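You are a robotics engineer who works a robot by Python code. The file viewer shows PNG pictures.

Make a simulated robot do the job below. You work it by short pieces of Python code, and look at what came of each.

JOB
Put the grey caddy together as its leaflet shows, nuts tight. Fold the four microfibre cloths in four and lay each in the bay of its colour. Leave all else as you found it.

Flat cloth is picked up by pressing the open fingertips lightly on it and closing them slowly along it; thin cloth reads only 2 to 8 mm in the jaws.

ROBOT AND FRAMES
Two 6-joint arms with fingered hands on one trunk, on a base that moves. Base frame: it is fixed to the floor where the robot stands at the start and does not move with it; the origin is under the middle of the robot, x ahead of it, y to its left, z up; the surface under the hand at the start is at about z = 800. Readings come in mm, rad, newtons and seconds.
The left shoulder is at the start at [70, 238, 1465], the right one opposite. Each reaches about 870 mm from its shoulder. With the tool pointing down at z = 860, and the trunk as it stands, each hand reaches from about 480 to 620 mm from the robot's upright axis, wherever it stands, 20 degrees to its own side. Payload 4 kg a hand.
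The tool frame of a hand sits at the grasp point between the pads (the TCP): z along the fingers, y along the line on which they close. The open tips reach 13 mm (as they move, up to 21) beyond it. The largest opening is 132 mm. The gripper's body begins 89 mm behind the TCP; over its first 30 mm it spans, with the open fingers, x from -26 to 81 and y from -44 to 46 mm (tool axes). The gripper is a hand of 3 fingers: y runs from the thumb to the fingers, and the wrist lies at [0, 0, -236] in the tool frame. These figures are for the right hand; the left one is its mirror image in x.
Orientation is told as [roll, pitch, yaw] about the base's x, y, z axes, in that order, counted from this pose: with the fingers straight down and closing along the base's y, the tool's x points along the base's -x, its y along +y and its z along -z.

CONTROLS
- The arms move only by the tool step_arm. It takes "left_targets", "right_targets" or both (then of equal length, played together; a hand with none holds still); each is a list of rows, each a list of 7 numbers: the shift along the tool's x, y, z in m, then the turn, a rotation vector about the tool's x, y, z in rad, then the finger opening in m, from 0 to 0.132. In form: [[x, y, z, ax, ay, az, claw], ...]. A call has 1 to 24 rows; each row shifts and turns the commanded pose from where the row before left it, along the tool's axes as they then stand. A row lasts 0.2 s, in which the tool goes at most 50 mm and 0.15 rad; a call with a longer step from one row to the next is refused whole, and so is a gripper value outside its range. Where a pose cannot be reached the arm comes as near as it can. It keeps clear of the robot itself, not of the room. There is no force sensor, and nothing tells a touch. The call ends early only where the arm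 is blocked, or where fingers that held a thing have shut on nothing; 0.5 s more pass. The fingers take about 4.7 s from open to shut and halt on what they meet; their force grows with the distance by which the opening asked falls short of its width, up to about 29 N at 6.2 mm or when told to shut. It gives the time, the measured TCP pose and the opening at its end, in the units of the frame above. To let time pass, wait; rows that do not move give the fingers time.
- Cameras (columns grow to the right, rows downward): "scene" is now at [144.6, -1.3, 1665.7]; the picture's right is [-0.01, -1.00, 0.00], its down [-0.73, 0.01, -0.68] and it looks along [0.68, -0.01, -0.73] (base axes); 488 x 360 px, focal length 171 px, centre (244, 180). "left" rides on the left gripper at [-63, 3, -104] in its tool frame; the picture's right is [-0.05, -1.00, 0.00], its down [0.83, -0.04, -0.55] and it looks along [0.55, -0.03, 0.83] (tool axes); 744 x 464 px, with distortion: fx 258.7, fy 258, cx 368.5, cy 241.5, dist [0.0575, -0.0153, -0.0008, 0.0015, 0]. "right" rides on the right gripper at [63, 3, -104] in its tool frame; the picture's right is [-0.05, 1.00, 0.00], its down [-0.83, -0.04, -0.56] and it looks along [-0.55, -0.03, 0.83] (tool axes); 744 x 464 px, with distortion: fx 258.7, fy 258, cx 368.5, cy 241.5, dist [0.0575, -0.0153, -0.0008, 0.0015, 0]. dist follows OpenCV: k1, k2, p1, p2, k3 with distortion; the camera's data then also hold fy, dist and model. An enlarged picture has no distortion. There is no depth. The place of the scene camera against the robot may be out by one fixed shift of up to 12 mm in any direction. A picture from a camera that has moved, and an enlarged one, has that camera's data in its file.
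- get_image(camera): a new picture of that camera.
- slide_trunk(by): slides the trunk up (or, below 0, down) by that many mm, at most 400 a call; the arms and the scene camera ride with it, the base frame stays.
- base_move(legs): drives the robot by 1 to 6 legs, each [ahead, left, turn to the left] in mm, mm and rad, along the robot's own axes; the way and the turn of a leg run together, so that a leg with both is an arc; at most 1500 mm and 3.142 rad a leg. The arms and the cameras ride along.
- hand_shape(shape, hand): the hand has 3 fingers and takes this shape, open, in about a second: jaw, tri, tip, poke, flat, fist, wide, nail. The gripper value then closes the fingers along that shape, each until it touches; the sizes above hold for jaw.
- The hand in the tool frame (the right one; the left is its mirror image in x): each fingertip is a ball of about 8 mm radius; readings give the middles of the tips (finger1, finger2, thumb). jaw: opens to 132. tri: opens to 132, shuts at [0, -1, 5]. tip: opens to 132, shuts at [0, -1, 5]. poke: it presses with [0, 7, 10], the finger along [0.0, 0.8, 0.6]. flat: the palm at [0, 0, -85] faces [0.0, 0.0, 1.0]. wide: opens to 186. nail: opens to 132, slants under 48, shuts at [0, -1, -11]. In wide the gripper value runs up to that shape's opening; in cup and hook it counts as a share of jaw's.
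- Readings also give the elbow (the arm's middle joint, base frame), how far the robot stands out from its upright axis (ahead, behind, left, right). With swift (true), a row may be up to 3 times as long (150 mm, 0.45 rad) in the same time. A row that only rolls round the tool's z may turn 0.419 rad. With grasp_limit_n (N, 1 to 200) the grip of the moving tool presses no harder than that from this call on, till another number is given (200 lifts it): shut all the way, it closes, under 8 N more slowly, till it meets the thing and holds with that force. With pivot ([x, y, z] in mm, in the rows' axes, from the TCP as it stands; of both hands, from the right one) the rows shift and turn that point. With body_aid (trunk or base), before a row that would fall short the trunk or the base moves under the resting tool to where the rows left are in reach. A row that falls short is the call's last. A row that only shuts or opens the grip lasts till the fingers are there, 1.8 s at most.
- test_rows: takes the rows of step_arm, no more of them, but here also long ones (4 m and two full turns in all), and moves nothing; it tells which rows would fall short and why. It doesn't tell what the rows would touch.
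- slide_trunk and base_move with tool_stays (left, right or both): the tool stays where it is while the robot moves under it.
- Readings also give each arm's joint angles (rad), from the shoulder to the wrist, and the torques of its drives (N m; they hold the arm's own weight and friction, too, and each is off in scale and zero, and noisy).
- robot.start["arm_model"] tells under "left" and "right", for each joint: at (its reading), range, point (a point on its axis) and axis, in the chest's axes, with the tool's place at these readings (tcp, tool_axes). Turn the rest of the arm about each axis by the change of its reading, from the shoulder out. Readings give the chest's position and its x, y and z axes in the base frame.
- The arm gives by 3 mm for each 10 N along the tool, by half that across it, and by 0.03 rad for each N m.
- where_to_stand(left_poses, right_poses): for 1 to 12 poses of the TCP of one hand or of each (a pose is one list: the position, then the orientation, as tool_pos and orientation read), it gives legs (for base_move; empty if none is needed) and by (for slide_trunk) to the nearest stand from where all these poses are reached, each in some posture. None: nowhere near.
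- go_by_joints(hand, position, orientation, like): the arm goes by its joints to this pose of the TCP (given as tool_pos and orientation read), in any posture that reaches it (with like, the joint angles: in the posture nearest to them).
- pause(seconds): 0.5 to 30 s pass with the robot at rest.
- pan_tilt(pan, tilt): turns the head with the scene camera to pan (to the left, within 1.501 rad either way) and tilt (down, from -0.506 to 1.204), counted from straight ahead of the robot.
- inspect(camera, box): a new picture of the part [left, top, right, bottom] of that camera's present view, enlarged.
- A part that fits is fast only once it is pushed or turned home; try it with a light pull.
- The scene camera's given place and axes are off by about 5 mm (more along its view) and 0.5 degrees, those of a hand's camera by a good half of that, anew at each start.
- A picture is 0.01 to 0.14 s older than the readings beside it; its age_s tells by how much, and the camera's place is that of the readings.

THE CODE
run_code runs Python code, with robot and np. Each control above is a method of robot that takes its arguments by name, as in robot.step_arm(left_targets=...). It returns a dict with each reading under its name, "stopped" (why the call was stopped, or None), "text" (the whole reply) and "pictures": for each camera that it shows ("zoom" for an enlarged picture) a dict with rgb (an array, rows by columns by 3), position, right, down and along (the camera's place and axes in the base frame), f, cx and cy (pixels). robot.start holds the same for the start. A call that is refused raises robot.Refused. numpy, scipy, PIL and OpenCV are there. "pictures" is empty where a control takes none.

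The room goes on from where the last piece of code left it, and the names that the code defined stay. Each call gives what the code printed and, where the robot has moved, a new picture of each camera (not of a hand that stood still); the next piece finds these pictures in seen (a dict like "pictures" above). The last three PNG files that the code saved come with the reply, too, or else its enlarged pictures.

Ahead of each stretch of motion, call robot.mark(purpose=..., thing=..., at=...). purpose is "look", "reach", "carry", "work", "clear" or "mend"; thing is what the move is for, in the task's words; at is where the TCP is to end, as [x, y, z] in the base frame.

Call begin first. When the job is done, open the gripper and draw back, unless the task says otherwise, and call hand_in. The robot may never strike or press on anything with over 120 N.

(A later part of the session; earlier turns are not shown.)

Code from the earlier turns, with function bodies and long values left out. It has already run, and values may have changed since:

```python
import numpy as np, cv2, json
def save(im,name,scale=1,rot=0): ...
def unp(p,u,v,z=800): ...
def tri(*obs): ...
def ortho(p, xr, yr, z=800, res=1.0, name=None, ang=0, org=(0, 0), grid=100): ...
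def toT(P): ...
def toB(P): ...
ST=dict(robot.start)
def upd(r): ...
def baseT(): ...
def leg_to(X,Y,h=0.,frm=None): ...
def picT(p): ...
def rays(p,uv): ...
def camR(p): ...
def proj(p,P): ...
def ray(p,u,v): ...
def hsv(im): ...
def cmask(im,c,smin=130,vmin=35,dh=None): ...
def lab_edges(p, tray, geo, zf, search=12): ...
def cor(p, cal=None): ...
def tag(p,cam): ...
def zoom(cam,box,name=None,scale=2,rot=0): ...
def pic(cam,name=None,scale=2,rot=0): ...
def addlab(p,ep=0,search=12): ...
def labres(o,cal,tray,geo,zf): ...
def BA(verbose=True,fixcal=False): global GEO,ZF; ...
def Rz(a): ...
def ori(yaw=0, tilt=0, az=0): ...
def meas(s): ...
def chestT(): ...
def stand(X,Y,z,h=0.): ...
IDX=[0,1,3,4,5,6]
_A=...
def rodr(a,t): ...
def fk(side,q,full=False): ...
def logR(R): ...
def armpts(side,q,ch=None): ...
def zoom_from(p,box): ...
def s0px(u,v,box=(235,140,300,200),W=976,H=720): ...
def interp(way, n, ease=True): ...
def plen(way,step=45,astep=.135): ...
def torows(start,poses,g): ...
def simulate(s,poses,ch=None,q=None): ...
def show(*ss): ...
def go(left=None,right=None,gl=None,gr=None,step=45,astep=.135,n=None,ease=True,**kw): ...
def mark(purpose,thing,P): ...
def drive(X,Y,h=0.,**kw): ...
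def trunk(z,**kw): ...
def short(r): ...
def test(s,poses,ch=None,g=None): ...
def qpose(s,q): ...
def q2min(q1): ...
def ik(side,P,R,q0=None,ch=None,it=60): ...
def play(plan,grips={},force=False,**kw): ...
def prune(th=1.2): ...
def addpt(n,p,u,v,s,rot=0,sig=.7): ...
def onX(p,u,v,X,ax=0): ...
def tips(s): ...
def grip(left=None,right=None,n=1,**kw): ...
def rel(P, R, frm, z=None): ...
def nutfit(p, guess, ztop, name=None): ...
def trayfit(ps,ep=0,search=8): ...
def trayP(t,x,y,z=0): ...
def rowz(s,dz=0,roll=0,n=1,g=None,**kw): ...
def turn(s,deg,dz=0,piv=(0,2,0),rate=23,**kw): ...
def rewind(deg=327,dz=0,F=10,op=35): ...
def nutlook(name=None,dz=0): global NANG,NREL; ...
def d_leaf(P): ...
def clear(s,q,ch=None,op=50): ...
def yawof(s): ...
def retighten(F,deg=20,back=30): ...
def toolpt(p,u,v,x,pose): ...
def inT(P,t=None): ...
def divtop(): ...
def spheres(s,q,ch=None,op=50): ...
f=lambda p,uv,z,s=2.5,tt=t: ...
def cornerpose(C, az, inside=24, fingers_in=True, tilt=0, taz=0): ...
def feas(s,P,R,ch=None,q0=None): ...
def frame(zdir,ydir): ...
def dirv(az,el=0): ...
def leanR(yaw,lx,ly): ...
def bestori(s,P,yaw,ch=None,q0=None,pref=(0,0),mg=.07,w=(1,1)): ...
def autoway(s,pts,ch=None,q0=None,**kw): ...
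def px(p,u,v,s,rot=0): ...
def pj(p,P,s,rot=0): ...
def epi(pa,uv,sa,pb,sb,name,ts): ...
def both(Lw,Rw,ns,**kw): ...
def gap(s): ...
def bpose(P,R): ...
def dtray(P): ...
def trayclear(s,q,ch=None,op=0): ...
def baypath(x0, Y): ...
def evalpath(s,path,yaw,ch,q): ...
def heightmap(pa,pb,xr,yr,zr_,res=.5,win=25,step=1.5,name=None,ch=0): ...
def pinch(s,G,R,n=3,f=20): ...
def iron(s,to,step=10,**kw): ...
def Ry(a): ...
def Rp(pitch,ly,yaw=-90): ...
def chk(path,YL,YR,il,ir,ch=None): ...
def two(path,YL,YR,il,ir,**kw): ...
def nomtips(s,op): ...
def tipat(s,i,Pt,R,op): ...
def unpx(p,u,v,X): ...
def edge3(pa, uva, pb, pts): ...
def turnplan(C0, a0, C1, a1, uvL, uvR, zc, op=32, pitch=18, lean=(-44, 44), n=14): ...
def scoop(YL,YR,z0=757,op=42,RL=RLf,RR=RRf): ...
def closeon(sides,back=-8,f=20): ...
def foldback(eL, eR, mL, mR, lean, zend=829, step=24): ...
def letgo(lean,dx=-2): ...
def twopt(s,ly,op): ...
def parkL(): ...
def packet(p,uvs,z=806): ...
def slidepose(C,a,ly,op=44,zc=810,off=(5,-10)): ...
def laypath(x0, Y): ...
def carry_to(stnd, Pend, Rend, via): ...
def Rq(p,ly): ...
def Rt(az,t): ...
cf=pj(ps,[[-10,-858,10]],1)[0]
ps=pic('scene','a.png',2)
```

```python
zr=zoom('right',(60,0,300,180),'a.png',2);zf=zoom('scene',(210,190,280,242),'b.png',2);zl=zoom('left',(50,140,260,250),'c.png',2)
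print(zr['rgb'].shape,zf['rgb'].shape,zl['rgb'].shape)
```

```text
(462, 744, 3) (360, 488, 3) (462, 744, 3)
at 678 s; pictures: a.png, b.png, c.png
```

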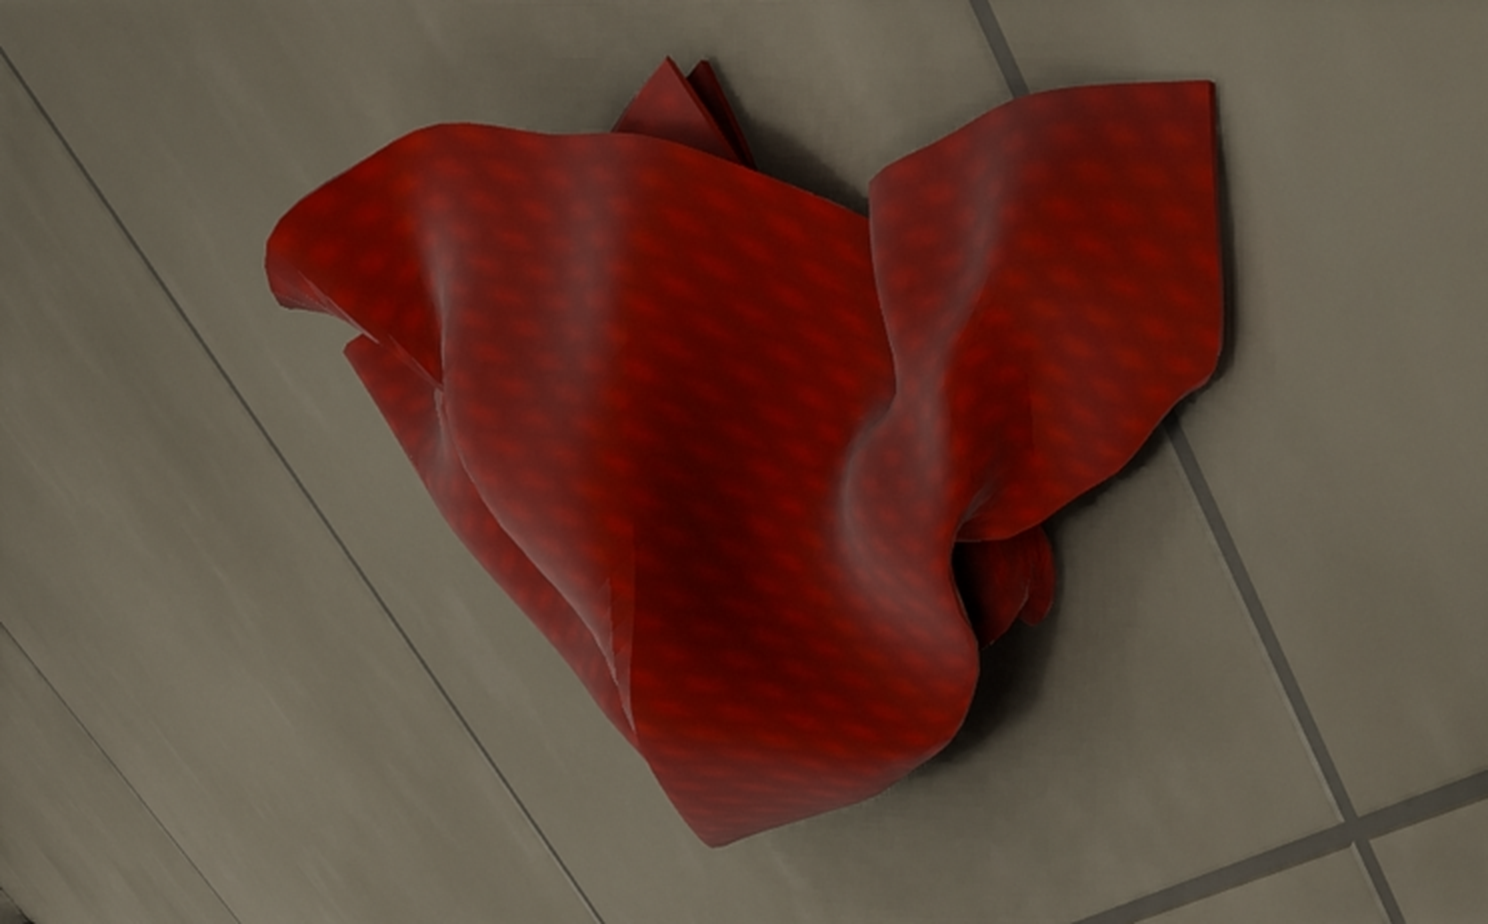

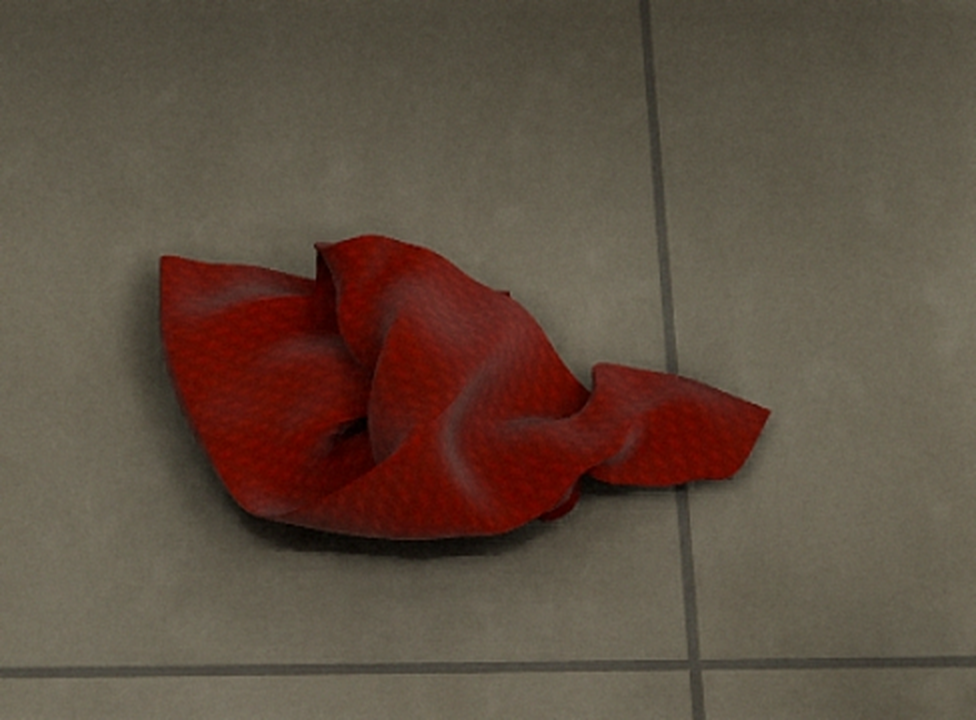

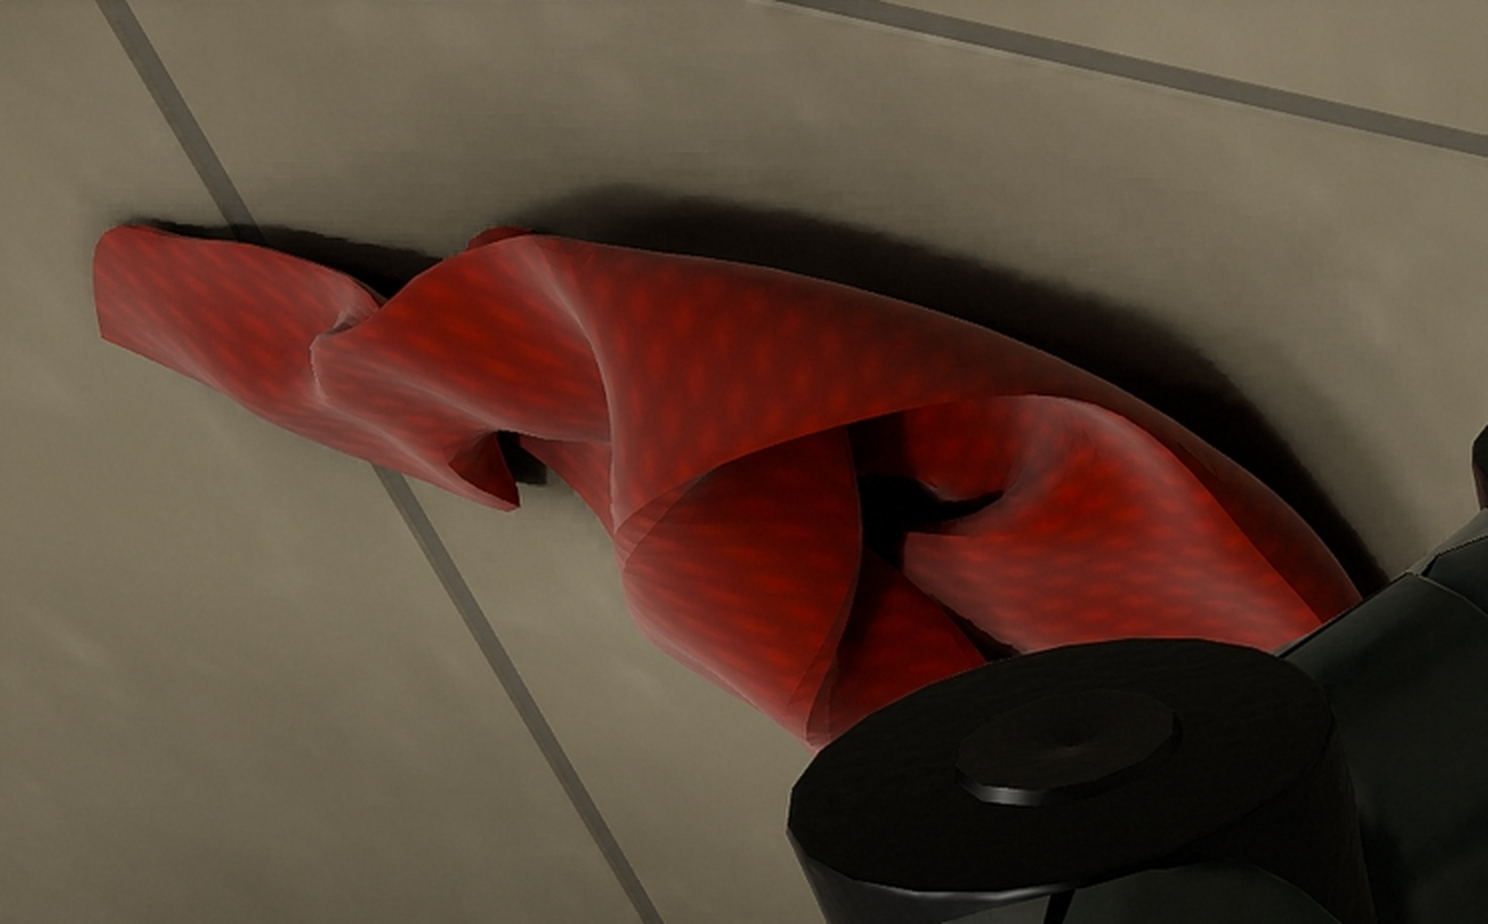

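```python
print('right corner',tri(px(zr,1212,82,2),px(zf,770,410,2),px(zl,102,337,2)))
print('bend',tri(px(zr,1216,372,2),px(zf,735,478,2),px(zl,112,230,2)))
print('edge bend far',tri(px(zr,872,180,2),px(zf,595,365,2),px(zl,517,508,2)))
print('far-left',tri(px(zr,345,350,2),px(zf,161,257,2)))
print('peek',tri(px(zr,668,57,2),px(zf,510,292,2)))
print('top pt',tri(px(zr,268,250,2),px(zf,318,244,2)))
print('near-left',tri(px(zr,715,846,2),px(zf,248,512,2)))
print('tile',tri(px(zr,1352,830,2),px(zf,694,665,2)))
```

```text
right corner (array([ -14.8, -975.2,    0.5]), [1.2, 0.5, 1.5])
bend (array([ -43.3, -958.1,    3.9]), [1.5, 1.9, 2.6])
edge bend far (array([   1.7, -910.3,    7.4]), [0.4, 1.0, 1.3])
far-left (array([  43.8, -745.8,   17.6]), [0.2, 0.2])
peek (array([  32.2, -879.6,    8. ]), [0.1, 0.1])
top pt (array([  33.6, -807.9,   45.2]), [2.2, 2.2])
near-left (array([ -68.4, -785.7,   27.5]), [1.2, 1.2])
tile (array([-112.3, -940.1,    0.2]), [0.1, 0.1])
at 678 s; pictures: none, as the robot has not moved
```

```python
im=ortho(zr,(-100,80),(-1020,-820),z=4,res=.25,name='a.png',grid=20)
for ly in (0,8,14,20):
    for ch in (None,(np.array([-591.6,-858.5,570.]),np.eye(3))):
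        print(ly,round(feas('right',[-24,-942,14],leanR(-165,0,ly),ch,ST['right_joint angles'])[0],2),end=' | ')
```

```text
0 0.03 | 0 -0.03 | 8 0.06 | 8 0.02 | 14 0.09 | 14 0.06 | 20 0.13 | 20 0.1 |
at 678 s; pictures: a.png
```

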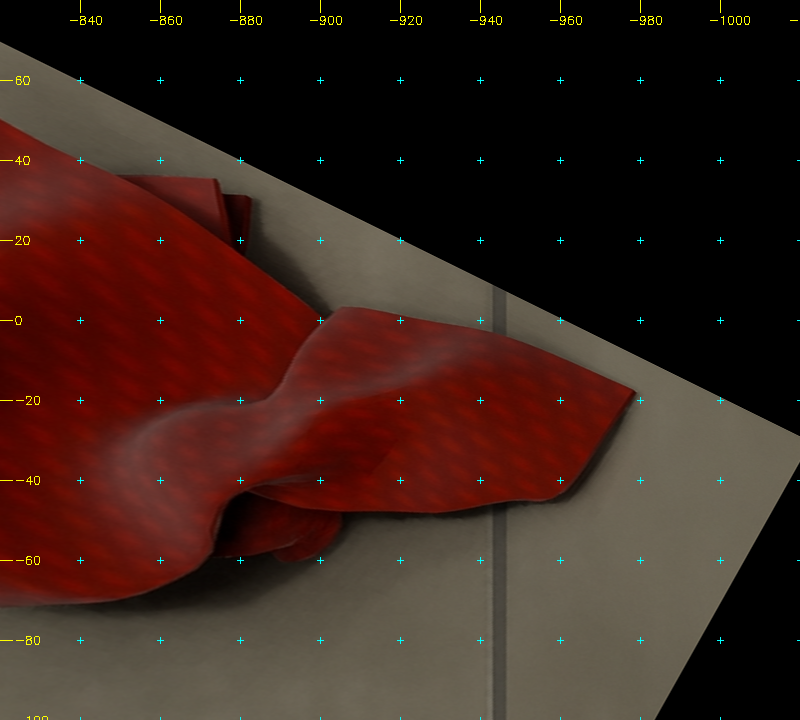

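```python
for lx in (-8,0,8,15):
    print(lx,[ (lambda m,q:(round(m,2),np.round(q[IDX],2).tolist()))(*feas('right',[-25,-940,14],leanR(-170,lx,ly),None,ST['right_joint angles'])) for ly in (0,4)])
print(_A['right'][5])
```

```text
-8 [(-0.26, [0.93, -0.24, 0.08, -0.13, -1.16, 1.67]), (-0.23, [0.93, -0.21, 0.08, -0.04, -1.14, 1.6])]
0 [(0.02, [0.75, -0.26, 0.38, -0.21, -1.16, 1.65]), (0.04, [0.7, -0.24, 0.47, -0.12, -1.18, 1.59])]
8 [(-0.41, [0.51, -0.24, 0.78, -0.29, -1.18, 1.61]), (-0.21, [0.49, -0.23, 0.81, -0.19, -1.18, 1.56])]
15 [(-0.85, [0.37, -0.2, 0.97, -0.34, -1.11, 1.58]), (-0.63, [0.37, -0.2, 0.99, -0.23, -1.11, 1.53])]
[[-1.2  3. ]
 [-0.4  2.6]
 [ 0.   0. ]
 [ 0.   2.5]
 [-2.9  2.9]
 [-2.   2. ]
 [-3.   3. ]]
at 678 s; pictures: none, as the robot has not moved
```

```python
G=np.array([-25,-940,13.5]);R=leanR(-170,0,0)
mark('mend','red cloth on the floor',G)
drive(-580,-785,0)
print(feas('right',G,R,None,ST['right_joint angles'])[0])
go(right=[(G+[-20,-8,62],leanR(-175,0,4)),(G+[0,0,32],R)],gr=42)
show('right');print(tips('right'))
zr=zoom('right',(200,60,560,330),'a.png',2)
```

```text
base [-579.659, -787.642, 0.001]
0.07626326978116515
Traceback (most recent call last):
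  File "code297", line 6, in <module>
    go(right=[(G+[-20,-8,62],leanR(-175,0,4)),(G+[0,0,32],R)],gr=42)
    ~~^^^^^^^^^^^^^^^^^^^^^^^^^^^^^^^^^^^^^^^^^^^^^^^^^^^^^^^^^^^^^^
  File "code17", line 48, in go
    return play({s:interp(w,N,ease) for s,w in ways.items()},dict(left=gl,right=gr),**kw)
  File "code20", line 32, in play
    raise Exception('cut short: '+str(r['stopped'])+str([(k,r[k]) for k in short(r)]))
Exception: cut short: None[('right hand out of reach, approached as far as the arm can', "row 3 (row 3: the arm would meet the robot's body; short by 17.0 mm and 0.105 rad)")]
at 680 s; pictures: scene, right, left
```

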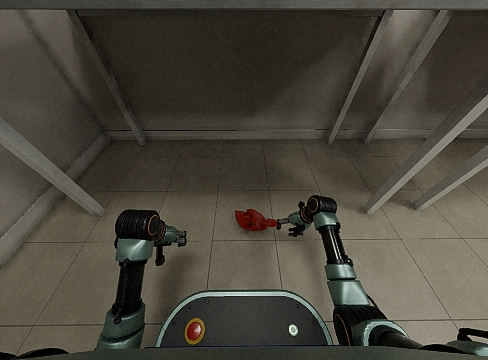

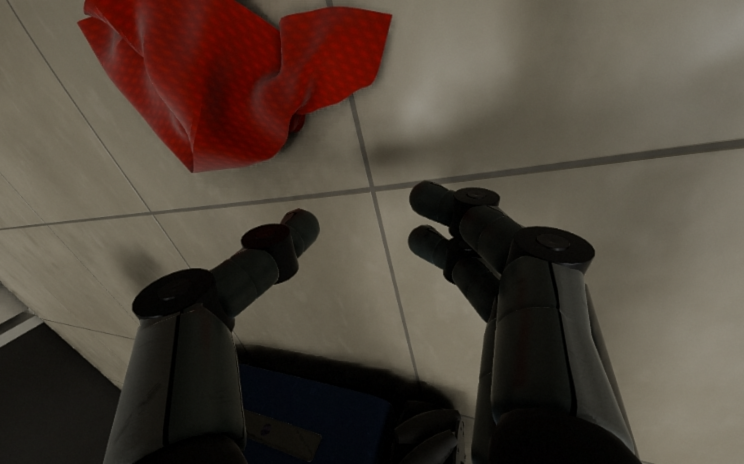

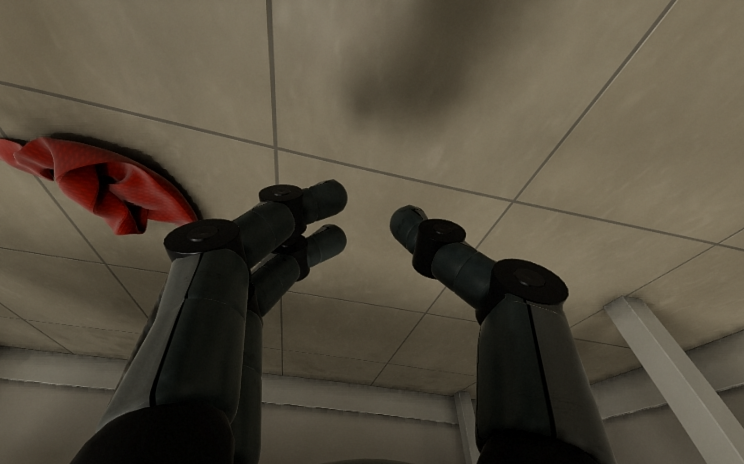

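```python
show('right');print(ST['right_elbow'] if 'right_elbow' in ST else [k for k in ST])
for lx,ly in((0,0),(0,6),(-6,0),(0,12),(6,6)):
    R=leanR(-170,lx,ly)
    P0,R0=meas('right')
    w=interp([(P0,R0),(G+[0,0,30],R),(G,R)],8)
    print(lx,ly,test('right',w))
for dy in (40,80):
  for dz in (0,-50):
    ch=(np.array([-580,-787+dy,610+dz]),np.eye(3));R=leanR(-170,0,0)
    print(dy,dz,test('right',interp([(meas('right')[0]+[0,dy,dz],meas('right')[1]),(G+[0,0,30],R),(G,R)],8),ch=ch))
```

```text
right [-101.1 -971.7   89.4] rpy [-20.1   1.6 168.3] grip 41.6 q [0.13, 0.07, 1.59, 0.41, -1.61, 1.8]
[326.0, -856.0, 296.0]
0 0 row 1, 2, 3, 4, 5, 6, 7, 8 (row 1: the arm would meet the robot's body; short by 10.0 mm and 0.052 rad; another posture of the arm reaches the last pose; with body_aid the robot looks for a place from which the rows are in reach)
0 6 row 1, 2, 3, 4, 5, 6, 7, 8 (row 1: the arm would meet the robot's body; short by 10.0 mm and 0.052 rad; another posture of the arm reaches the last pose; with body_aid the robot looks for a place from which the rows are in reach)
-6 0 row 1, 2, 3, 4, 5, 6, 7, 8 (row 1: the arm would meet the robot's body; short by 10.0 mm and 0.052 rad; another posture of the arm reaches the last pose; with body_aid the robot looks for a place from which the rows are in reach)
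0 12 row 1, 2, 3, 4, 5, 6, 7, 8 (row 1: the arm would meet the robot's body; short by 10.0 mm and 0.052 rad; another posture of the arm reaches the last pose; with body_aid the robot looks for a place from which the rows are in reach)
6 6 row 1, 2, 3, 4, 5, 6, 7, 8 (row 1: the arm would meet the robot's body; short by 10.0 mm and 0.052 rad; another posture of the arm reaches the last pose; with body_aid the robot looks for a place from which the rows are in reach)
40 0 row 1, 2, 3, 4, 5, 6, 7, 8 (row 1: the arm would meet the robot's body; short by 10.0 mm and 0.052 rad; another posture of the arm reaches the last pose; with body_aid the robot looks for a place from which the rows are in reach)
40 -50 row 1, 2, 3, 4, 5, 6, 7, 8 (row 1: the arm would meet the robot's body; short by 9.0 mm and 0.052 rad; another posture of the arm reaches the last pose; with body_aid the robot looks for a place from which the rows are in reach)
80 0 row 1, 2, 3, 4, 5, 6, 7, 8 (row 1: the arm would meet the robot's body; short by 11.0 mm and 0.052 rad; another posture of the arm reaches the last pose; with body_aid the robot looks for a place from which the rows are in reach)
80 -50 row 1, 2, 3, 4, 5, 6, 7, 8 (row 1: the arm would meet the robot's body; short by 10.0 mm and 0.052 rad; another posture of the arm reaches the last pose; with body_aid the robot looks for a place from which the rows are in reach)
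at 680 s; pictures: scene
```

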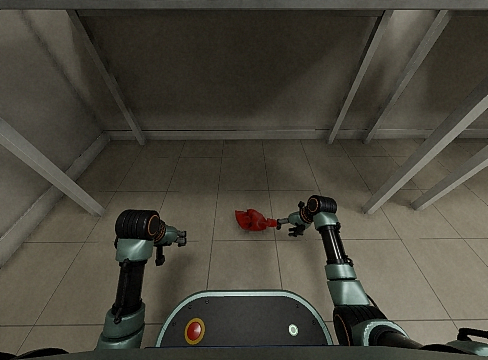

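```python
P0,R0=meas('right');R=leanR(-170,0,0)
def elbow(s,q,ch=None):
    c,Rc=ch or chestT();p,r,pts,ax=fk(s,q,True);return c+Rc@pts[3]
print('elbow now',elbow('right',ST['right_joint angles']),toT(ST['right_elbow']))
for ly in (0,6,12,20):
    m,q=feas('right',G,leanR(-170,0,ly),None,ST['right_joint angles']);print(ly,round(m,2),elbow('right',q))
for name,w in dict(a=[(G+[0,-25,70],R0),(G+[0,-5,40],leanR(-172,0,10)),(G,R)],b=[(G+[0,-50,60],R0),(G+[0,-15,30],leanR(-172,0,15)),(G,R)]).items():
    print(name,test('right',interp([(P0,R0)]+w,12)))
```

```text
elbow now [ -442.8 -1047.2   296.5] [ -440.3 -1047.4   296. ]
0 0.08 [-321.4 -976.6  355.7]
6 0.12 [-323.6 -990.2  351.9]
12 0.16 [ -323.3 -1004.1   350.7]
20 0.22 [ -319.4 -1022.2   352.7]
a row 1, 2, 3, 4, 5, 6, 7, 8, 9, 10, 11, 12 (row 1: the arm would meet the robot's body; short by 15.0 mm and 0.0 rad; another posture of the arm reaches the last pose; with body_aid the robot looks for a place from which the rows are in reach)
b None
at 680 s; pictures: scene
```

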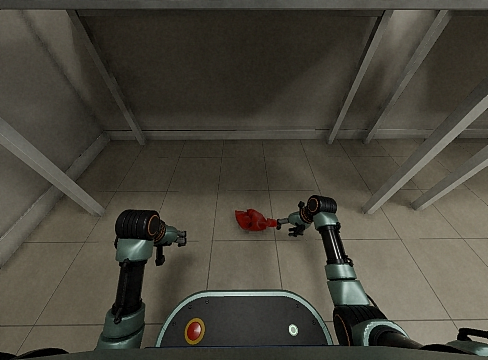

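```python
w=[(G+[0,-50,62],R0),(G+[0,-15,40],leanR(-172,0,13)),(G+[0,0,24],R)]
print(test('right',interp([(P0,R0)]+w,8)))
go(right=w,gr=42,n=8)
show('right');print(tips('right'))
zr=zoom('right',(200,60,560,330),'a.png',2)
t=tips('right');t[:,2]=3;print(pj(zr,t,2))
```

```text
None
right [ -24.8 -940.6   37.3] rpy [  -0.1   -0.3 -170.1] grip 41.4 q [0.5, -0.16, 0.92, -0.14, -1.44, 1.49]
[[  -8.3 -966.9   31.4]
 [ -31.2 -971.3   32. ]
 [ -30.1 -911.6   33.2]]
[[879. 387.]
 [874. 520.]
 [519. 475.]]
at 682 s; pictures: scene, right, a.png
```

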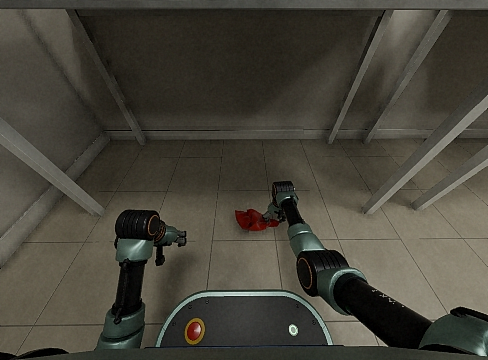

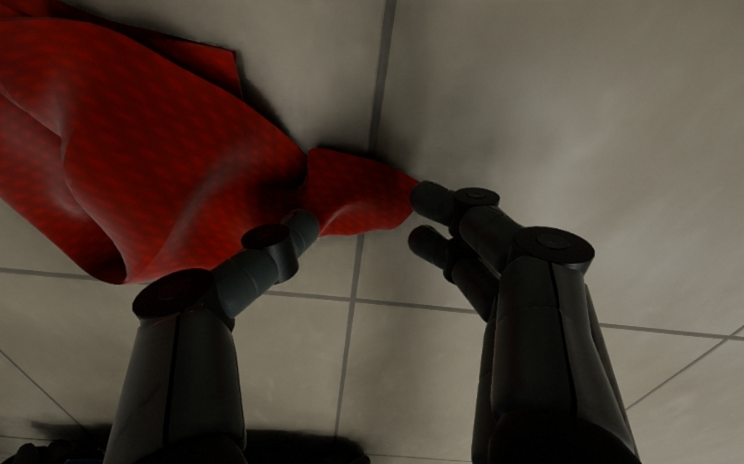

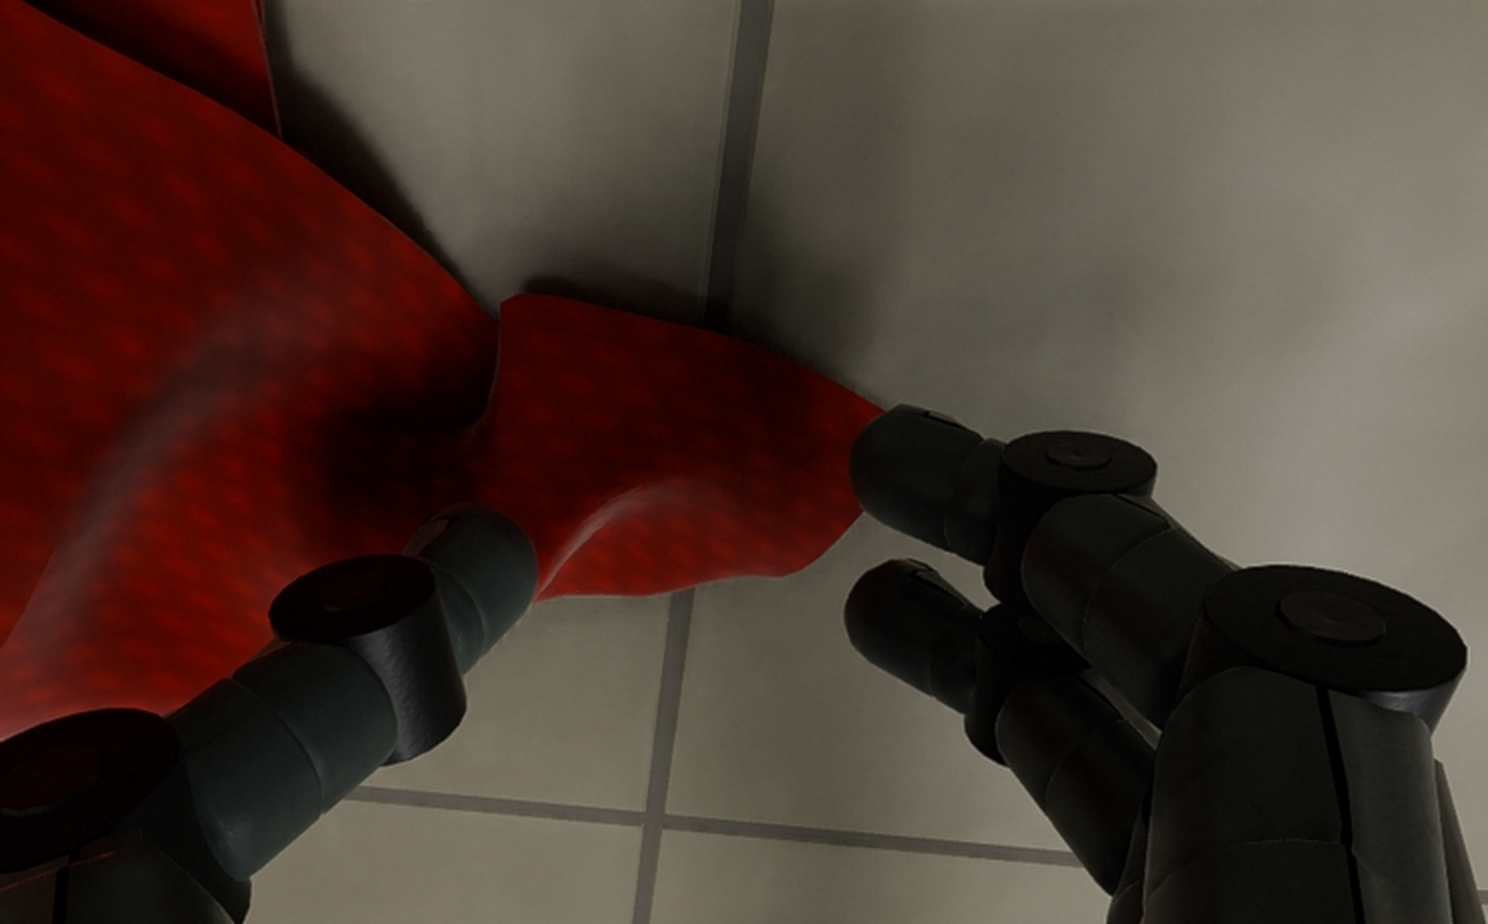

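```python
G=np.array([-26.5,-936,13.5])
pinch('right',G,R)
go(right=[(G+[0,-4,50],leanR(-170,0,8))],n=4)
print(gap('right'))
zr=zoom('right',(200,60,560,330),'a.png',2)
```

```text
right pressed to 15.3 gap [17.2 18.8 12.9]
[17.2 18.7 13. ]
at 688 s; pictures: scene, right, a.png
```

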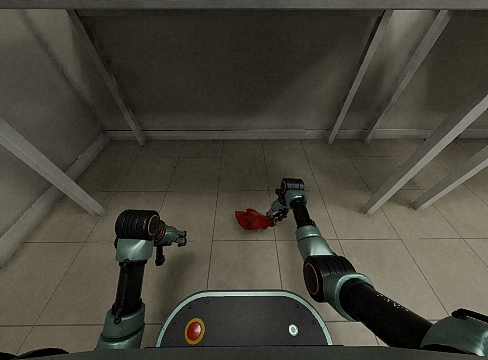

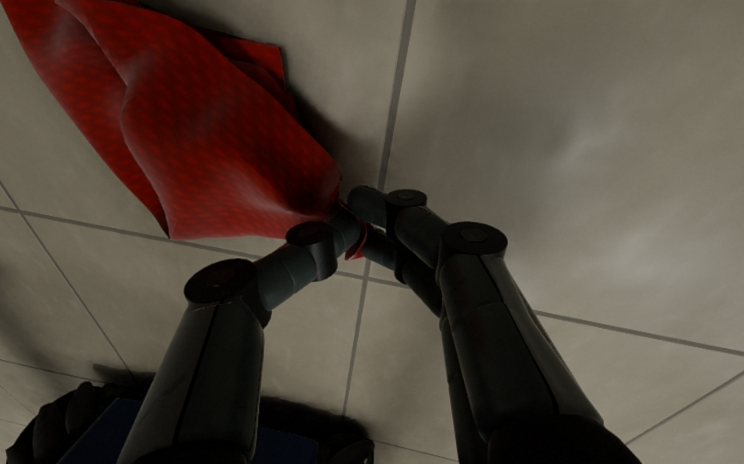

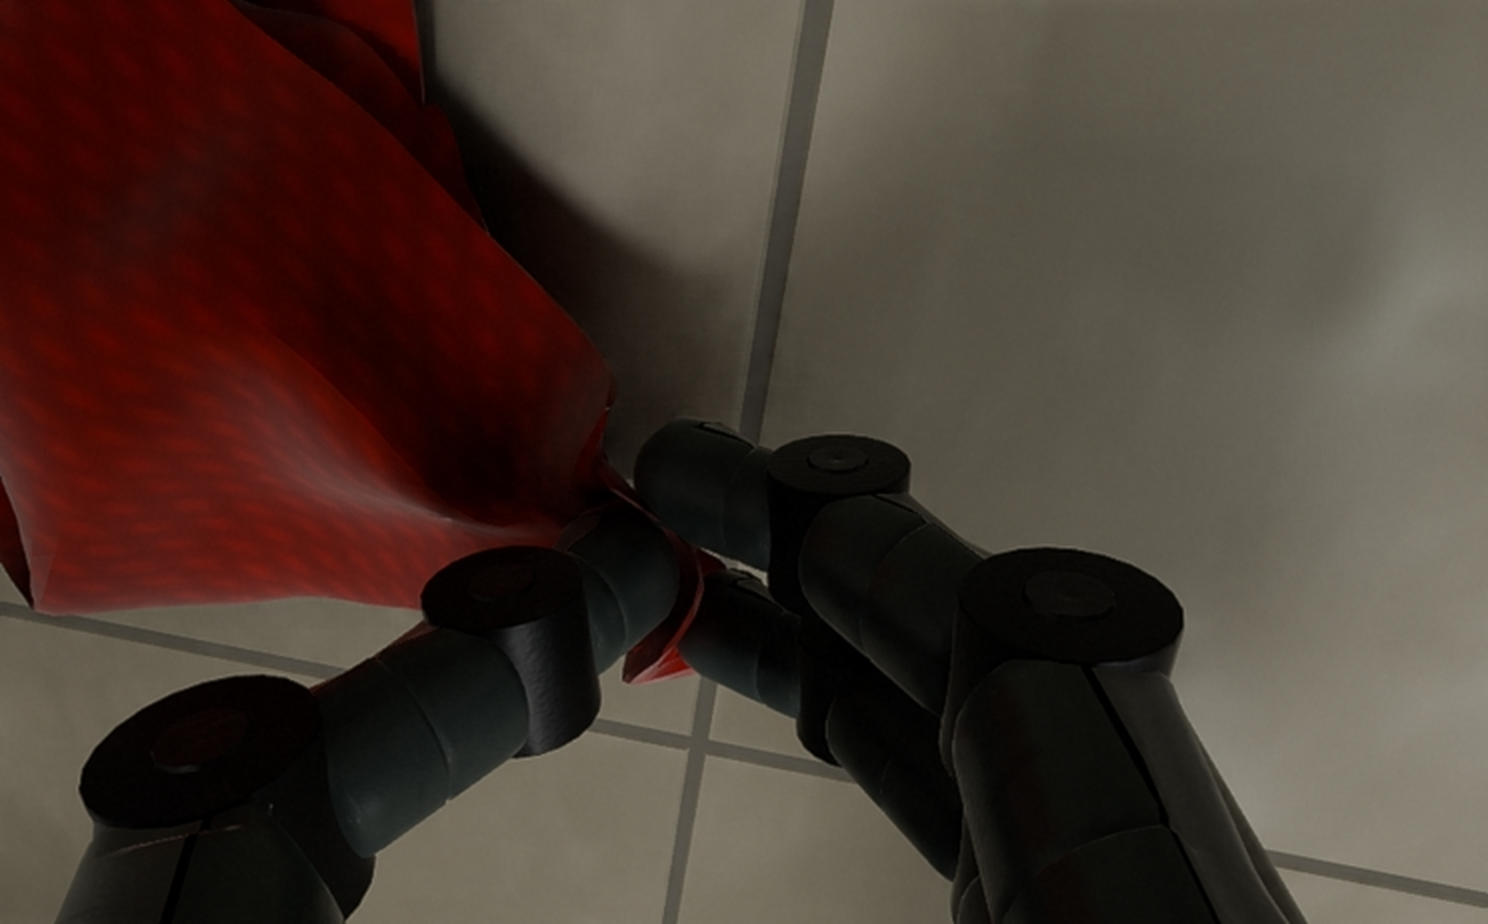

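```python
P0,R0=meas('right')
w=[([-40,-950,160],leanR(-155,3,18)),([-90,-930,290],leanR(-120,10,30)),([-140,-880,400],Rp(25,42))]
print(test('right',interp([(P0,R0)]+w,16)))
wm,mm,qs=simulate('right',interp([(P0,R0)]+w,16));print(wm,mm)
c,Rc=chestT()
for q in qs[::5]: print(np.round([c+Rc@p for p in fk('right',q,True)[2][[3,5]]]).tolist())
```

```text
None
0.054944582519488146 0.027711355688862183
[[-350.0, -997.0, 333.0], [-34.0, -985.0, 316.0]]
[[-386.0, -1034.0, 314.0], [-95.0, -1034.0, 440.0]]
[[-401.0, -1054.0, 309.0], [-161.0, -1043.0, 516.0]]
[[-406.0, -1058.0, 308.0], [-214.0, -1038.0, 559.0]]
at 688 s; pictures: scene
```

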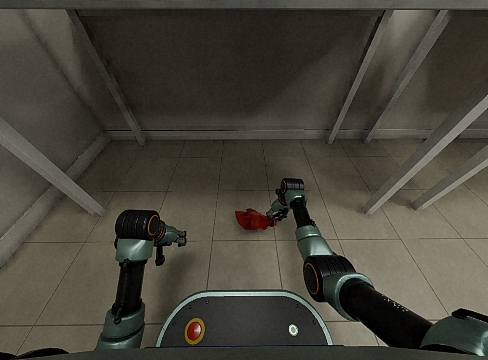

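```python
mark('mend','red cloth',[-140,-880,1190])
go(right=w,step=35)
print(gap('right'));show()
if gap('right')[2]>5:
    trunk(1005);trunk(1400)
show();print(gap('right'),ST['chest position'])
ps=pic('scene','a.png',2)
```

```text
[16.2 18.2 11.8]
left [-194.1 -541.3  194.1] rpy [   2.2   11.8 -170.1] grip 20.6 q [-0.16, 0.07, 2.27, 0.07, -1.9, -1.35]
right [-141.3 -878.6  399.8] rpy [ 32.2  37.  -69.3] grip 0.0 q [0.24, 0.09, 2.36, 0.9, -1.95, 0.46]
left [-193.3 -540.8  983.6] rpy [   2.2   11.7 -170.1] grip 20.6 q [-0.16, 0.07, 2.27, 0.07, -1.9, -1.35]
right [-139.7 -879.2 1189.3] rpy [ 32.1  37.1 -69.4] grip 0.0 q [0.24, 0.09, 2.36, 0.9, -1.95, 0.46]
[15.7 18.2 11.2] [73.9, -703.7, 1399.6]
at 702 s; pictures: scene, right, left, a.png
```

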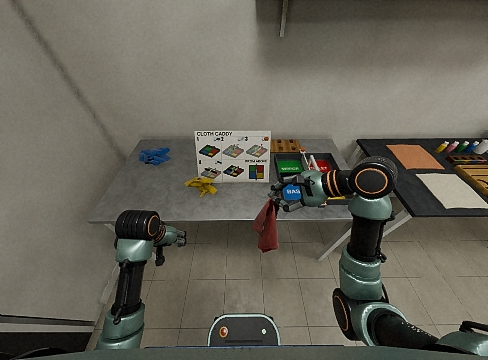

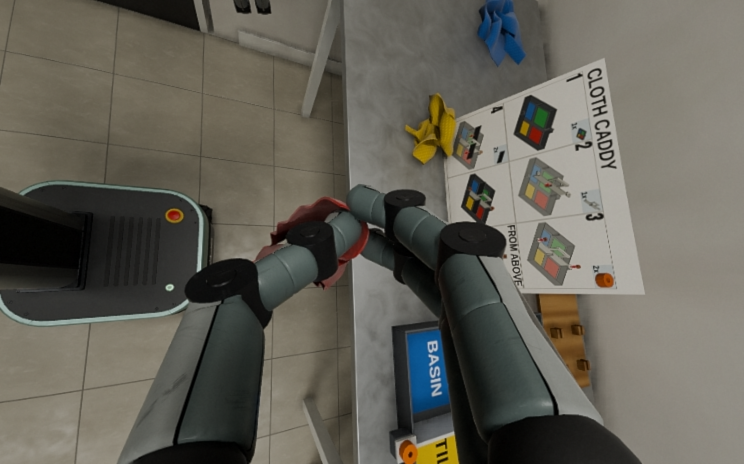

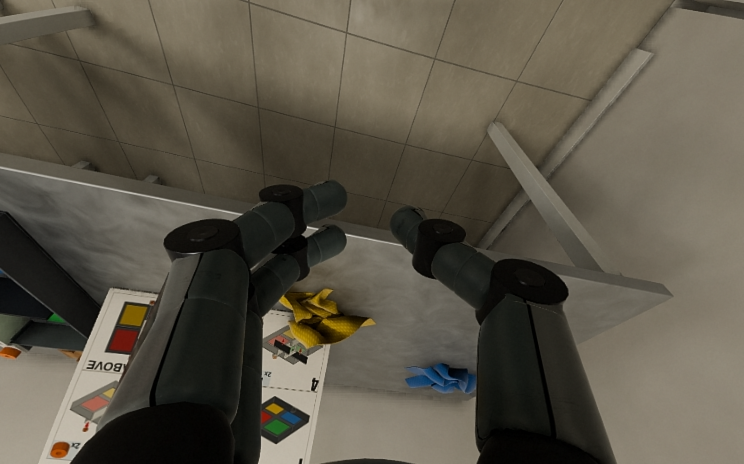

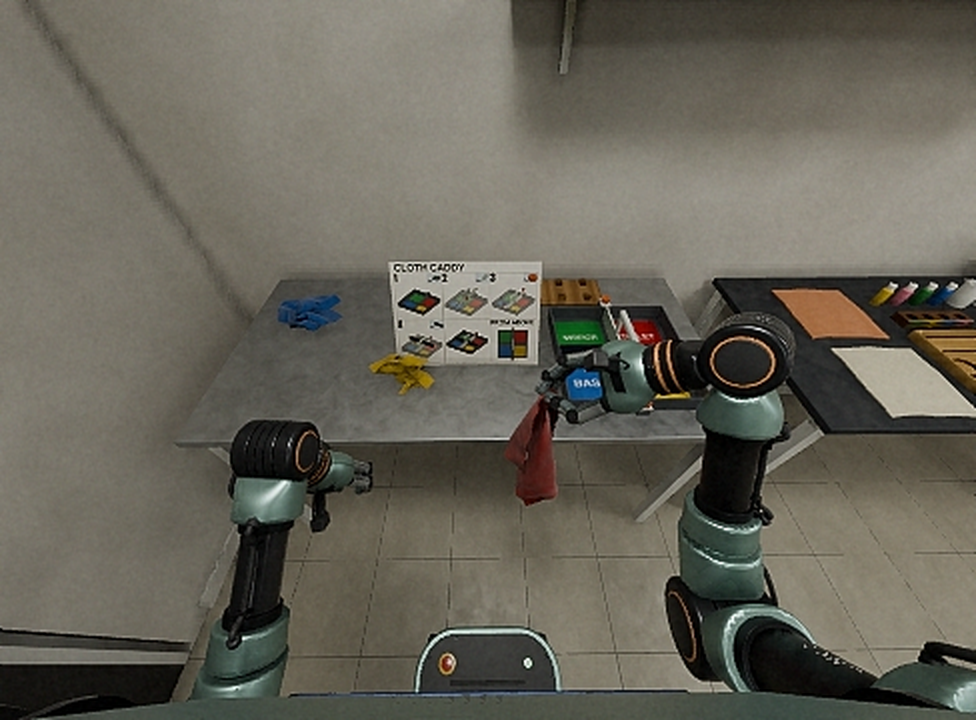

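```python
mark('carry','red cloth',[0,-320,1190])
drive(-441,-228,0)
show();print(gap('right'))
zf=zoom('scene',(225,185,315,260),'a.png',2)
```

```text
base [-442.826, -244.345, -0.001]
left [-53.9   1.4 985.1] rpy [   2.1   11.8 -169.9] grip 20.6 q [-0.16, 0.07, 2.27, 0.07, -1.9, -1.35]
right [   0.  -336.6 1189.9] rpy [ 32.2  37.2 -69.3] grip 0.0 q [0.24, 0.09, 2.36, 0.9, -1.95, 0.46]
[15.7 18.2 11.2]
at 706 s; pictures: scene, right, left, a.png
```

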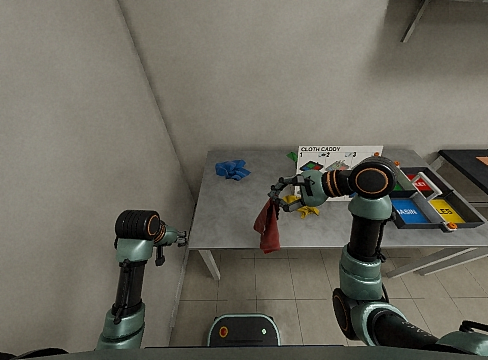

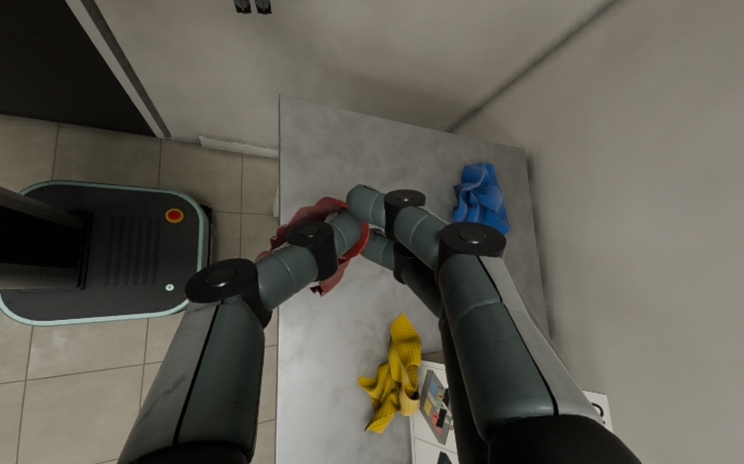

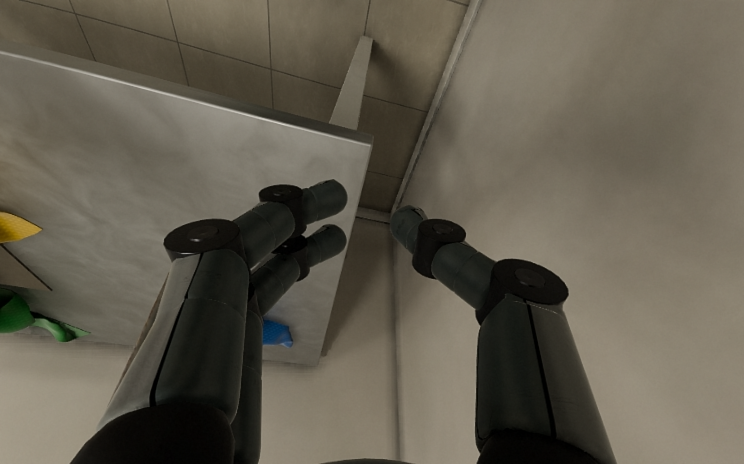

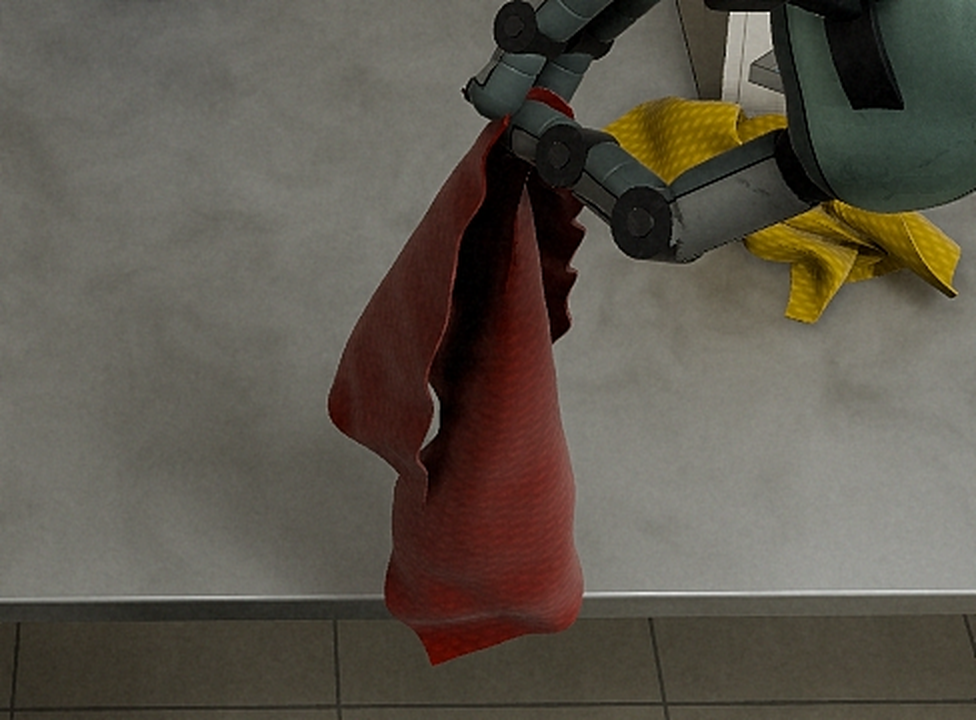

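```python
zr=zoom('right',(240,185,400,305),'b.png',2)
o,d=ray(*px(zf,425,500,2))
for z in (1000,970,940,910,880):
    P=o+d*(z-o[2])/d[2];print(z,P,np.linalg.norm(P-meas('right')[0]),pj(zr,P,2))
print(zr['position'])
```

```text
1000 [ -44.3 -315.5 1000. ] 196.13607587348756 [[259. 451.]]
970 [ -31.4 -319.1  970. ] 222.82384374556625 [[348. 502.]]
940 [ -18.6 -322.7  940. ] 250.97427052084268 [[421. 543.]]
910 [  -5.7 -326.3  910. ] 280.1467787157515 [[481. 577.]]
880 [   7.2 -330.   880. ] 310.053003251989 [[532. 606.]]
[ -44.1 -355.9 1297.8]
at 709 s; pictures: b.png
```

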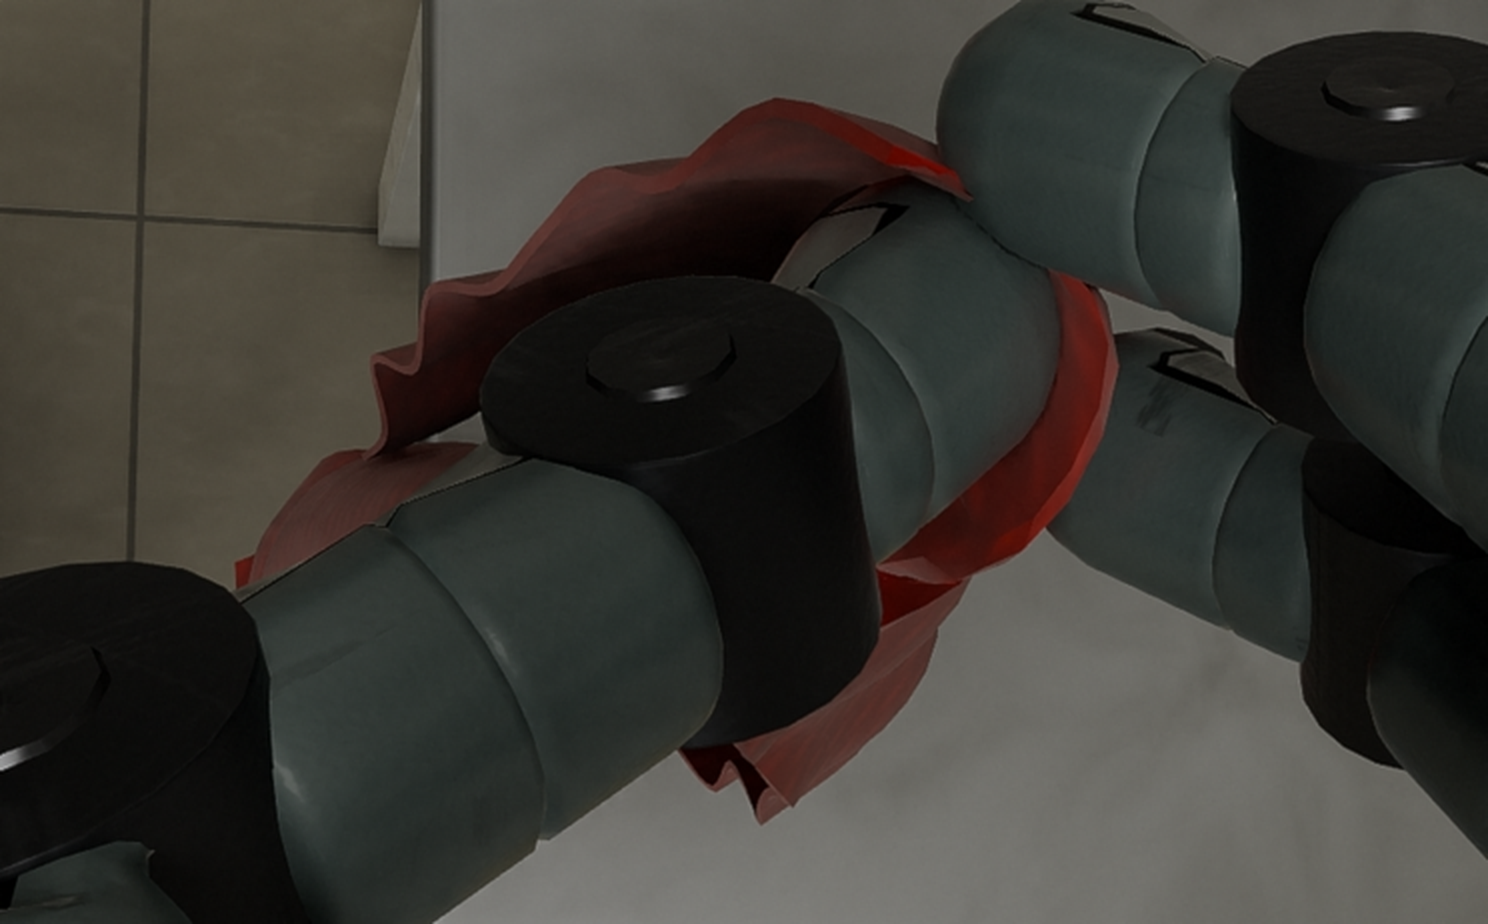

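```python
for yaw in (-170,-180,-195):
  for ly in (25,35,42):
    print(yaw,ly,[round(feas('right',[70,Y,1190],Rp(20,ly,yaw),None,ST['right_joint angles'])[0],2) for Y in (-340,-300,-270)])
def Rh(az,t,roll=0): return Rz(np.radians(az+90))@leanR(-90+roll,0,-t)   # left hand pointing to azimuth az, t from vertical, thumb on its right-hand... near side
for az in (-75,-60,-45):
    print(az,[round(feas('left',[70,Y,975],Rh(az,65),None,ST['left_joint angles'])[0],2) for Y in (-160,-240,-280,-320)])
```

```text
-170 25 [-0.86, -1.31, -1.99]
-170 35 [-0.29, -0.43, -0.9]
-170 42 [0.05, -0.03, -0.25]
-180 25 [-0.86, -1.31, -1.99]
-180 35 [-0.29, -0.43, -0.9]
-180 42 [0.05, -0.03, -0.25]
-195 25 [-0.86, -1.31, -1.99]
-195 35 [-0.29, -0.43, -0.9]
-195 42 [0.05, -0.03, -0.25]
-75 [0.31, 0.1, -0.01, -0.57]
-60 [0.27, 0.02, -0.49, -1.15]
-45 [0.16, -0.54, -1.21, -1.84]
at 709 s; pictures: none, as the robot has not moved
```

```python
for X in (80,130,180):
  for p,ly in ((10,30),(10,40),(20,35)):
    print('R',X,p,ly,[round(feas('right',[X,Y,1180],Rp(p,ly,-170),None,ST['right_joint angles'])[0],2) for Y in (-360,-330,-300,-270)])
for X in (100,150,200):
  for az in (-90,-75):
    print('L',X,az,[round(feas('left',[X,Y,965],Rh(az,68),None,ST['left_joint angles'])[0],2) for Y in (-160,-240,-280,-320)])
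```

```text
R 80 10 30 [-0.78, -0.85, -0.86, -1.01]
R 80 10 40 [-0.14, -0.27, -0.35, -0.37]
R 80 20 35 [-0.04, -0.19, -0.26, -0.76]
R 130 10 30 [-0.43, -0.44, -0.4, -0.33]
R 130 10 40 [0.01, 0.0, 0.0, 0.01]
R 130 20 35 [0.05, 0.03, 0.03, -0.16]
R 180 10 30 [-0.03, 0.0, 0.02, 0.04]
R 180 10 40 [0.08, 0.09, 0.1, 0.11]
R 180 20 35 [0.13, 0.13, 0.13, 0.05]
L 100 -90 [0.33, 0.17, 0.1, 0.03]
L 100 -75 [0.3, 0.12, 0.03, -0.29]
L 150 -90 [0.38, 0.25, 0.18, 0.13]
L 150 -75 [0.31, 0.15, 0.07, 0.0]
L 200 -90 [-0.32, -0.27, -0.29, -0.32]
L 200 -75 [0.36, 0.22, 0.16, 0.1]
at 709 s; pictures: none, as the robot has not moved
```

```python
mark('reach','second corner of the red cloth',[125,-150,990])
go(right=[([165,-320,1180],Rp(18,36,-165))],left=[([30,-60,1010],leanR(-125,8,-35)),([125,-150,995],Rh(-75,68))],gl=26,step=30)
upd(robot.pause(seconds=1.0))
show();print(gap('right'))
zf=zoom('scene',(215,150,305,225),'a.png',2);pl=pic('left','b.png',2)
```

```text
left [ 125.9 -147.9  994. ] rpy [ -0.4 -68.  -74.6] grip 26.2 q [0.29, 0.16, 1.31, 1.33, -1.37, 0.11]
right [ 164.6 -318.4 1179.9] rpy [ -30.6   26.3 -166.2] grip 0.0 q [0.67, -0.08, 1.66, 0.6, -1.93, 1.57]
[15.7 18.2 11.2]
at 715 s; pictures: scene, right, left, a.png, b.png
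```

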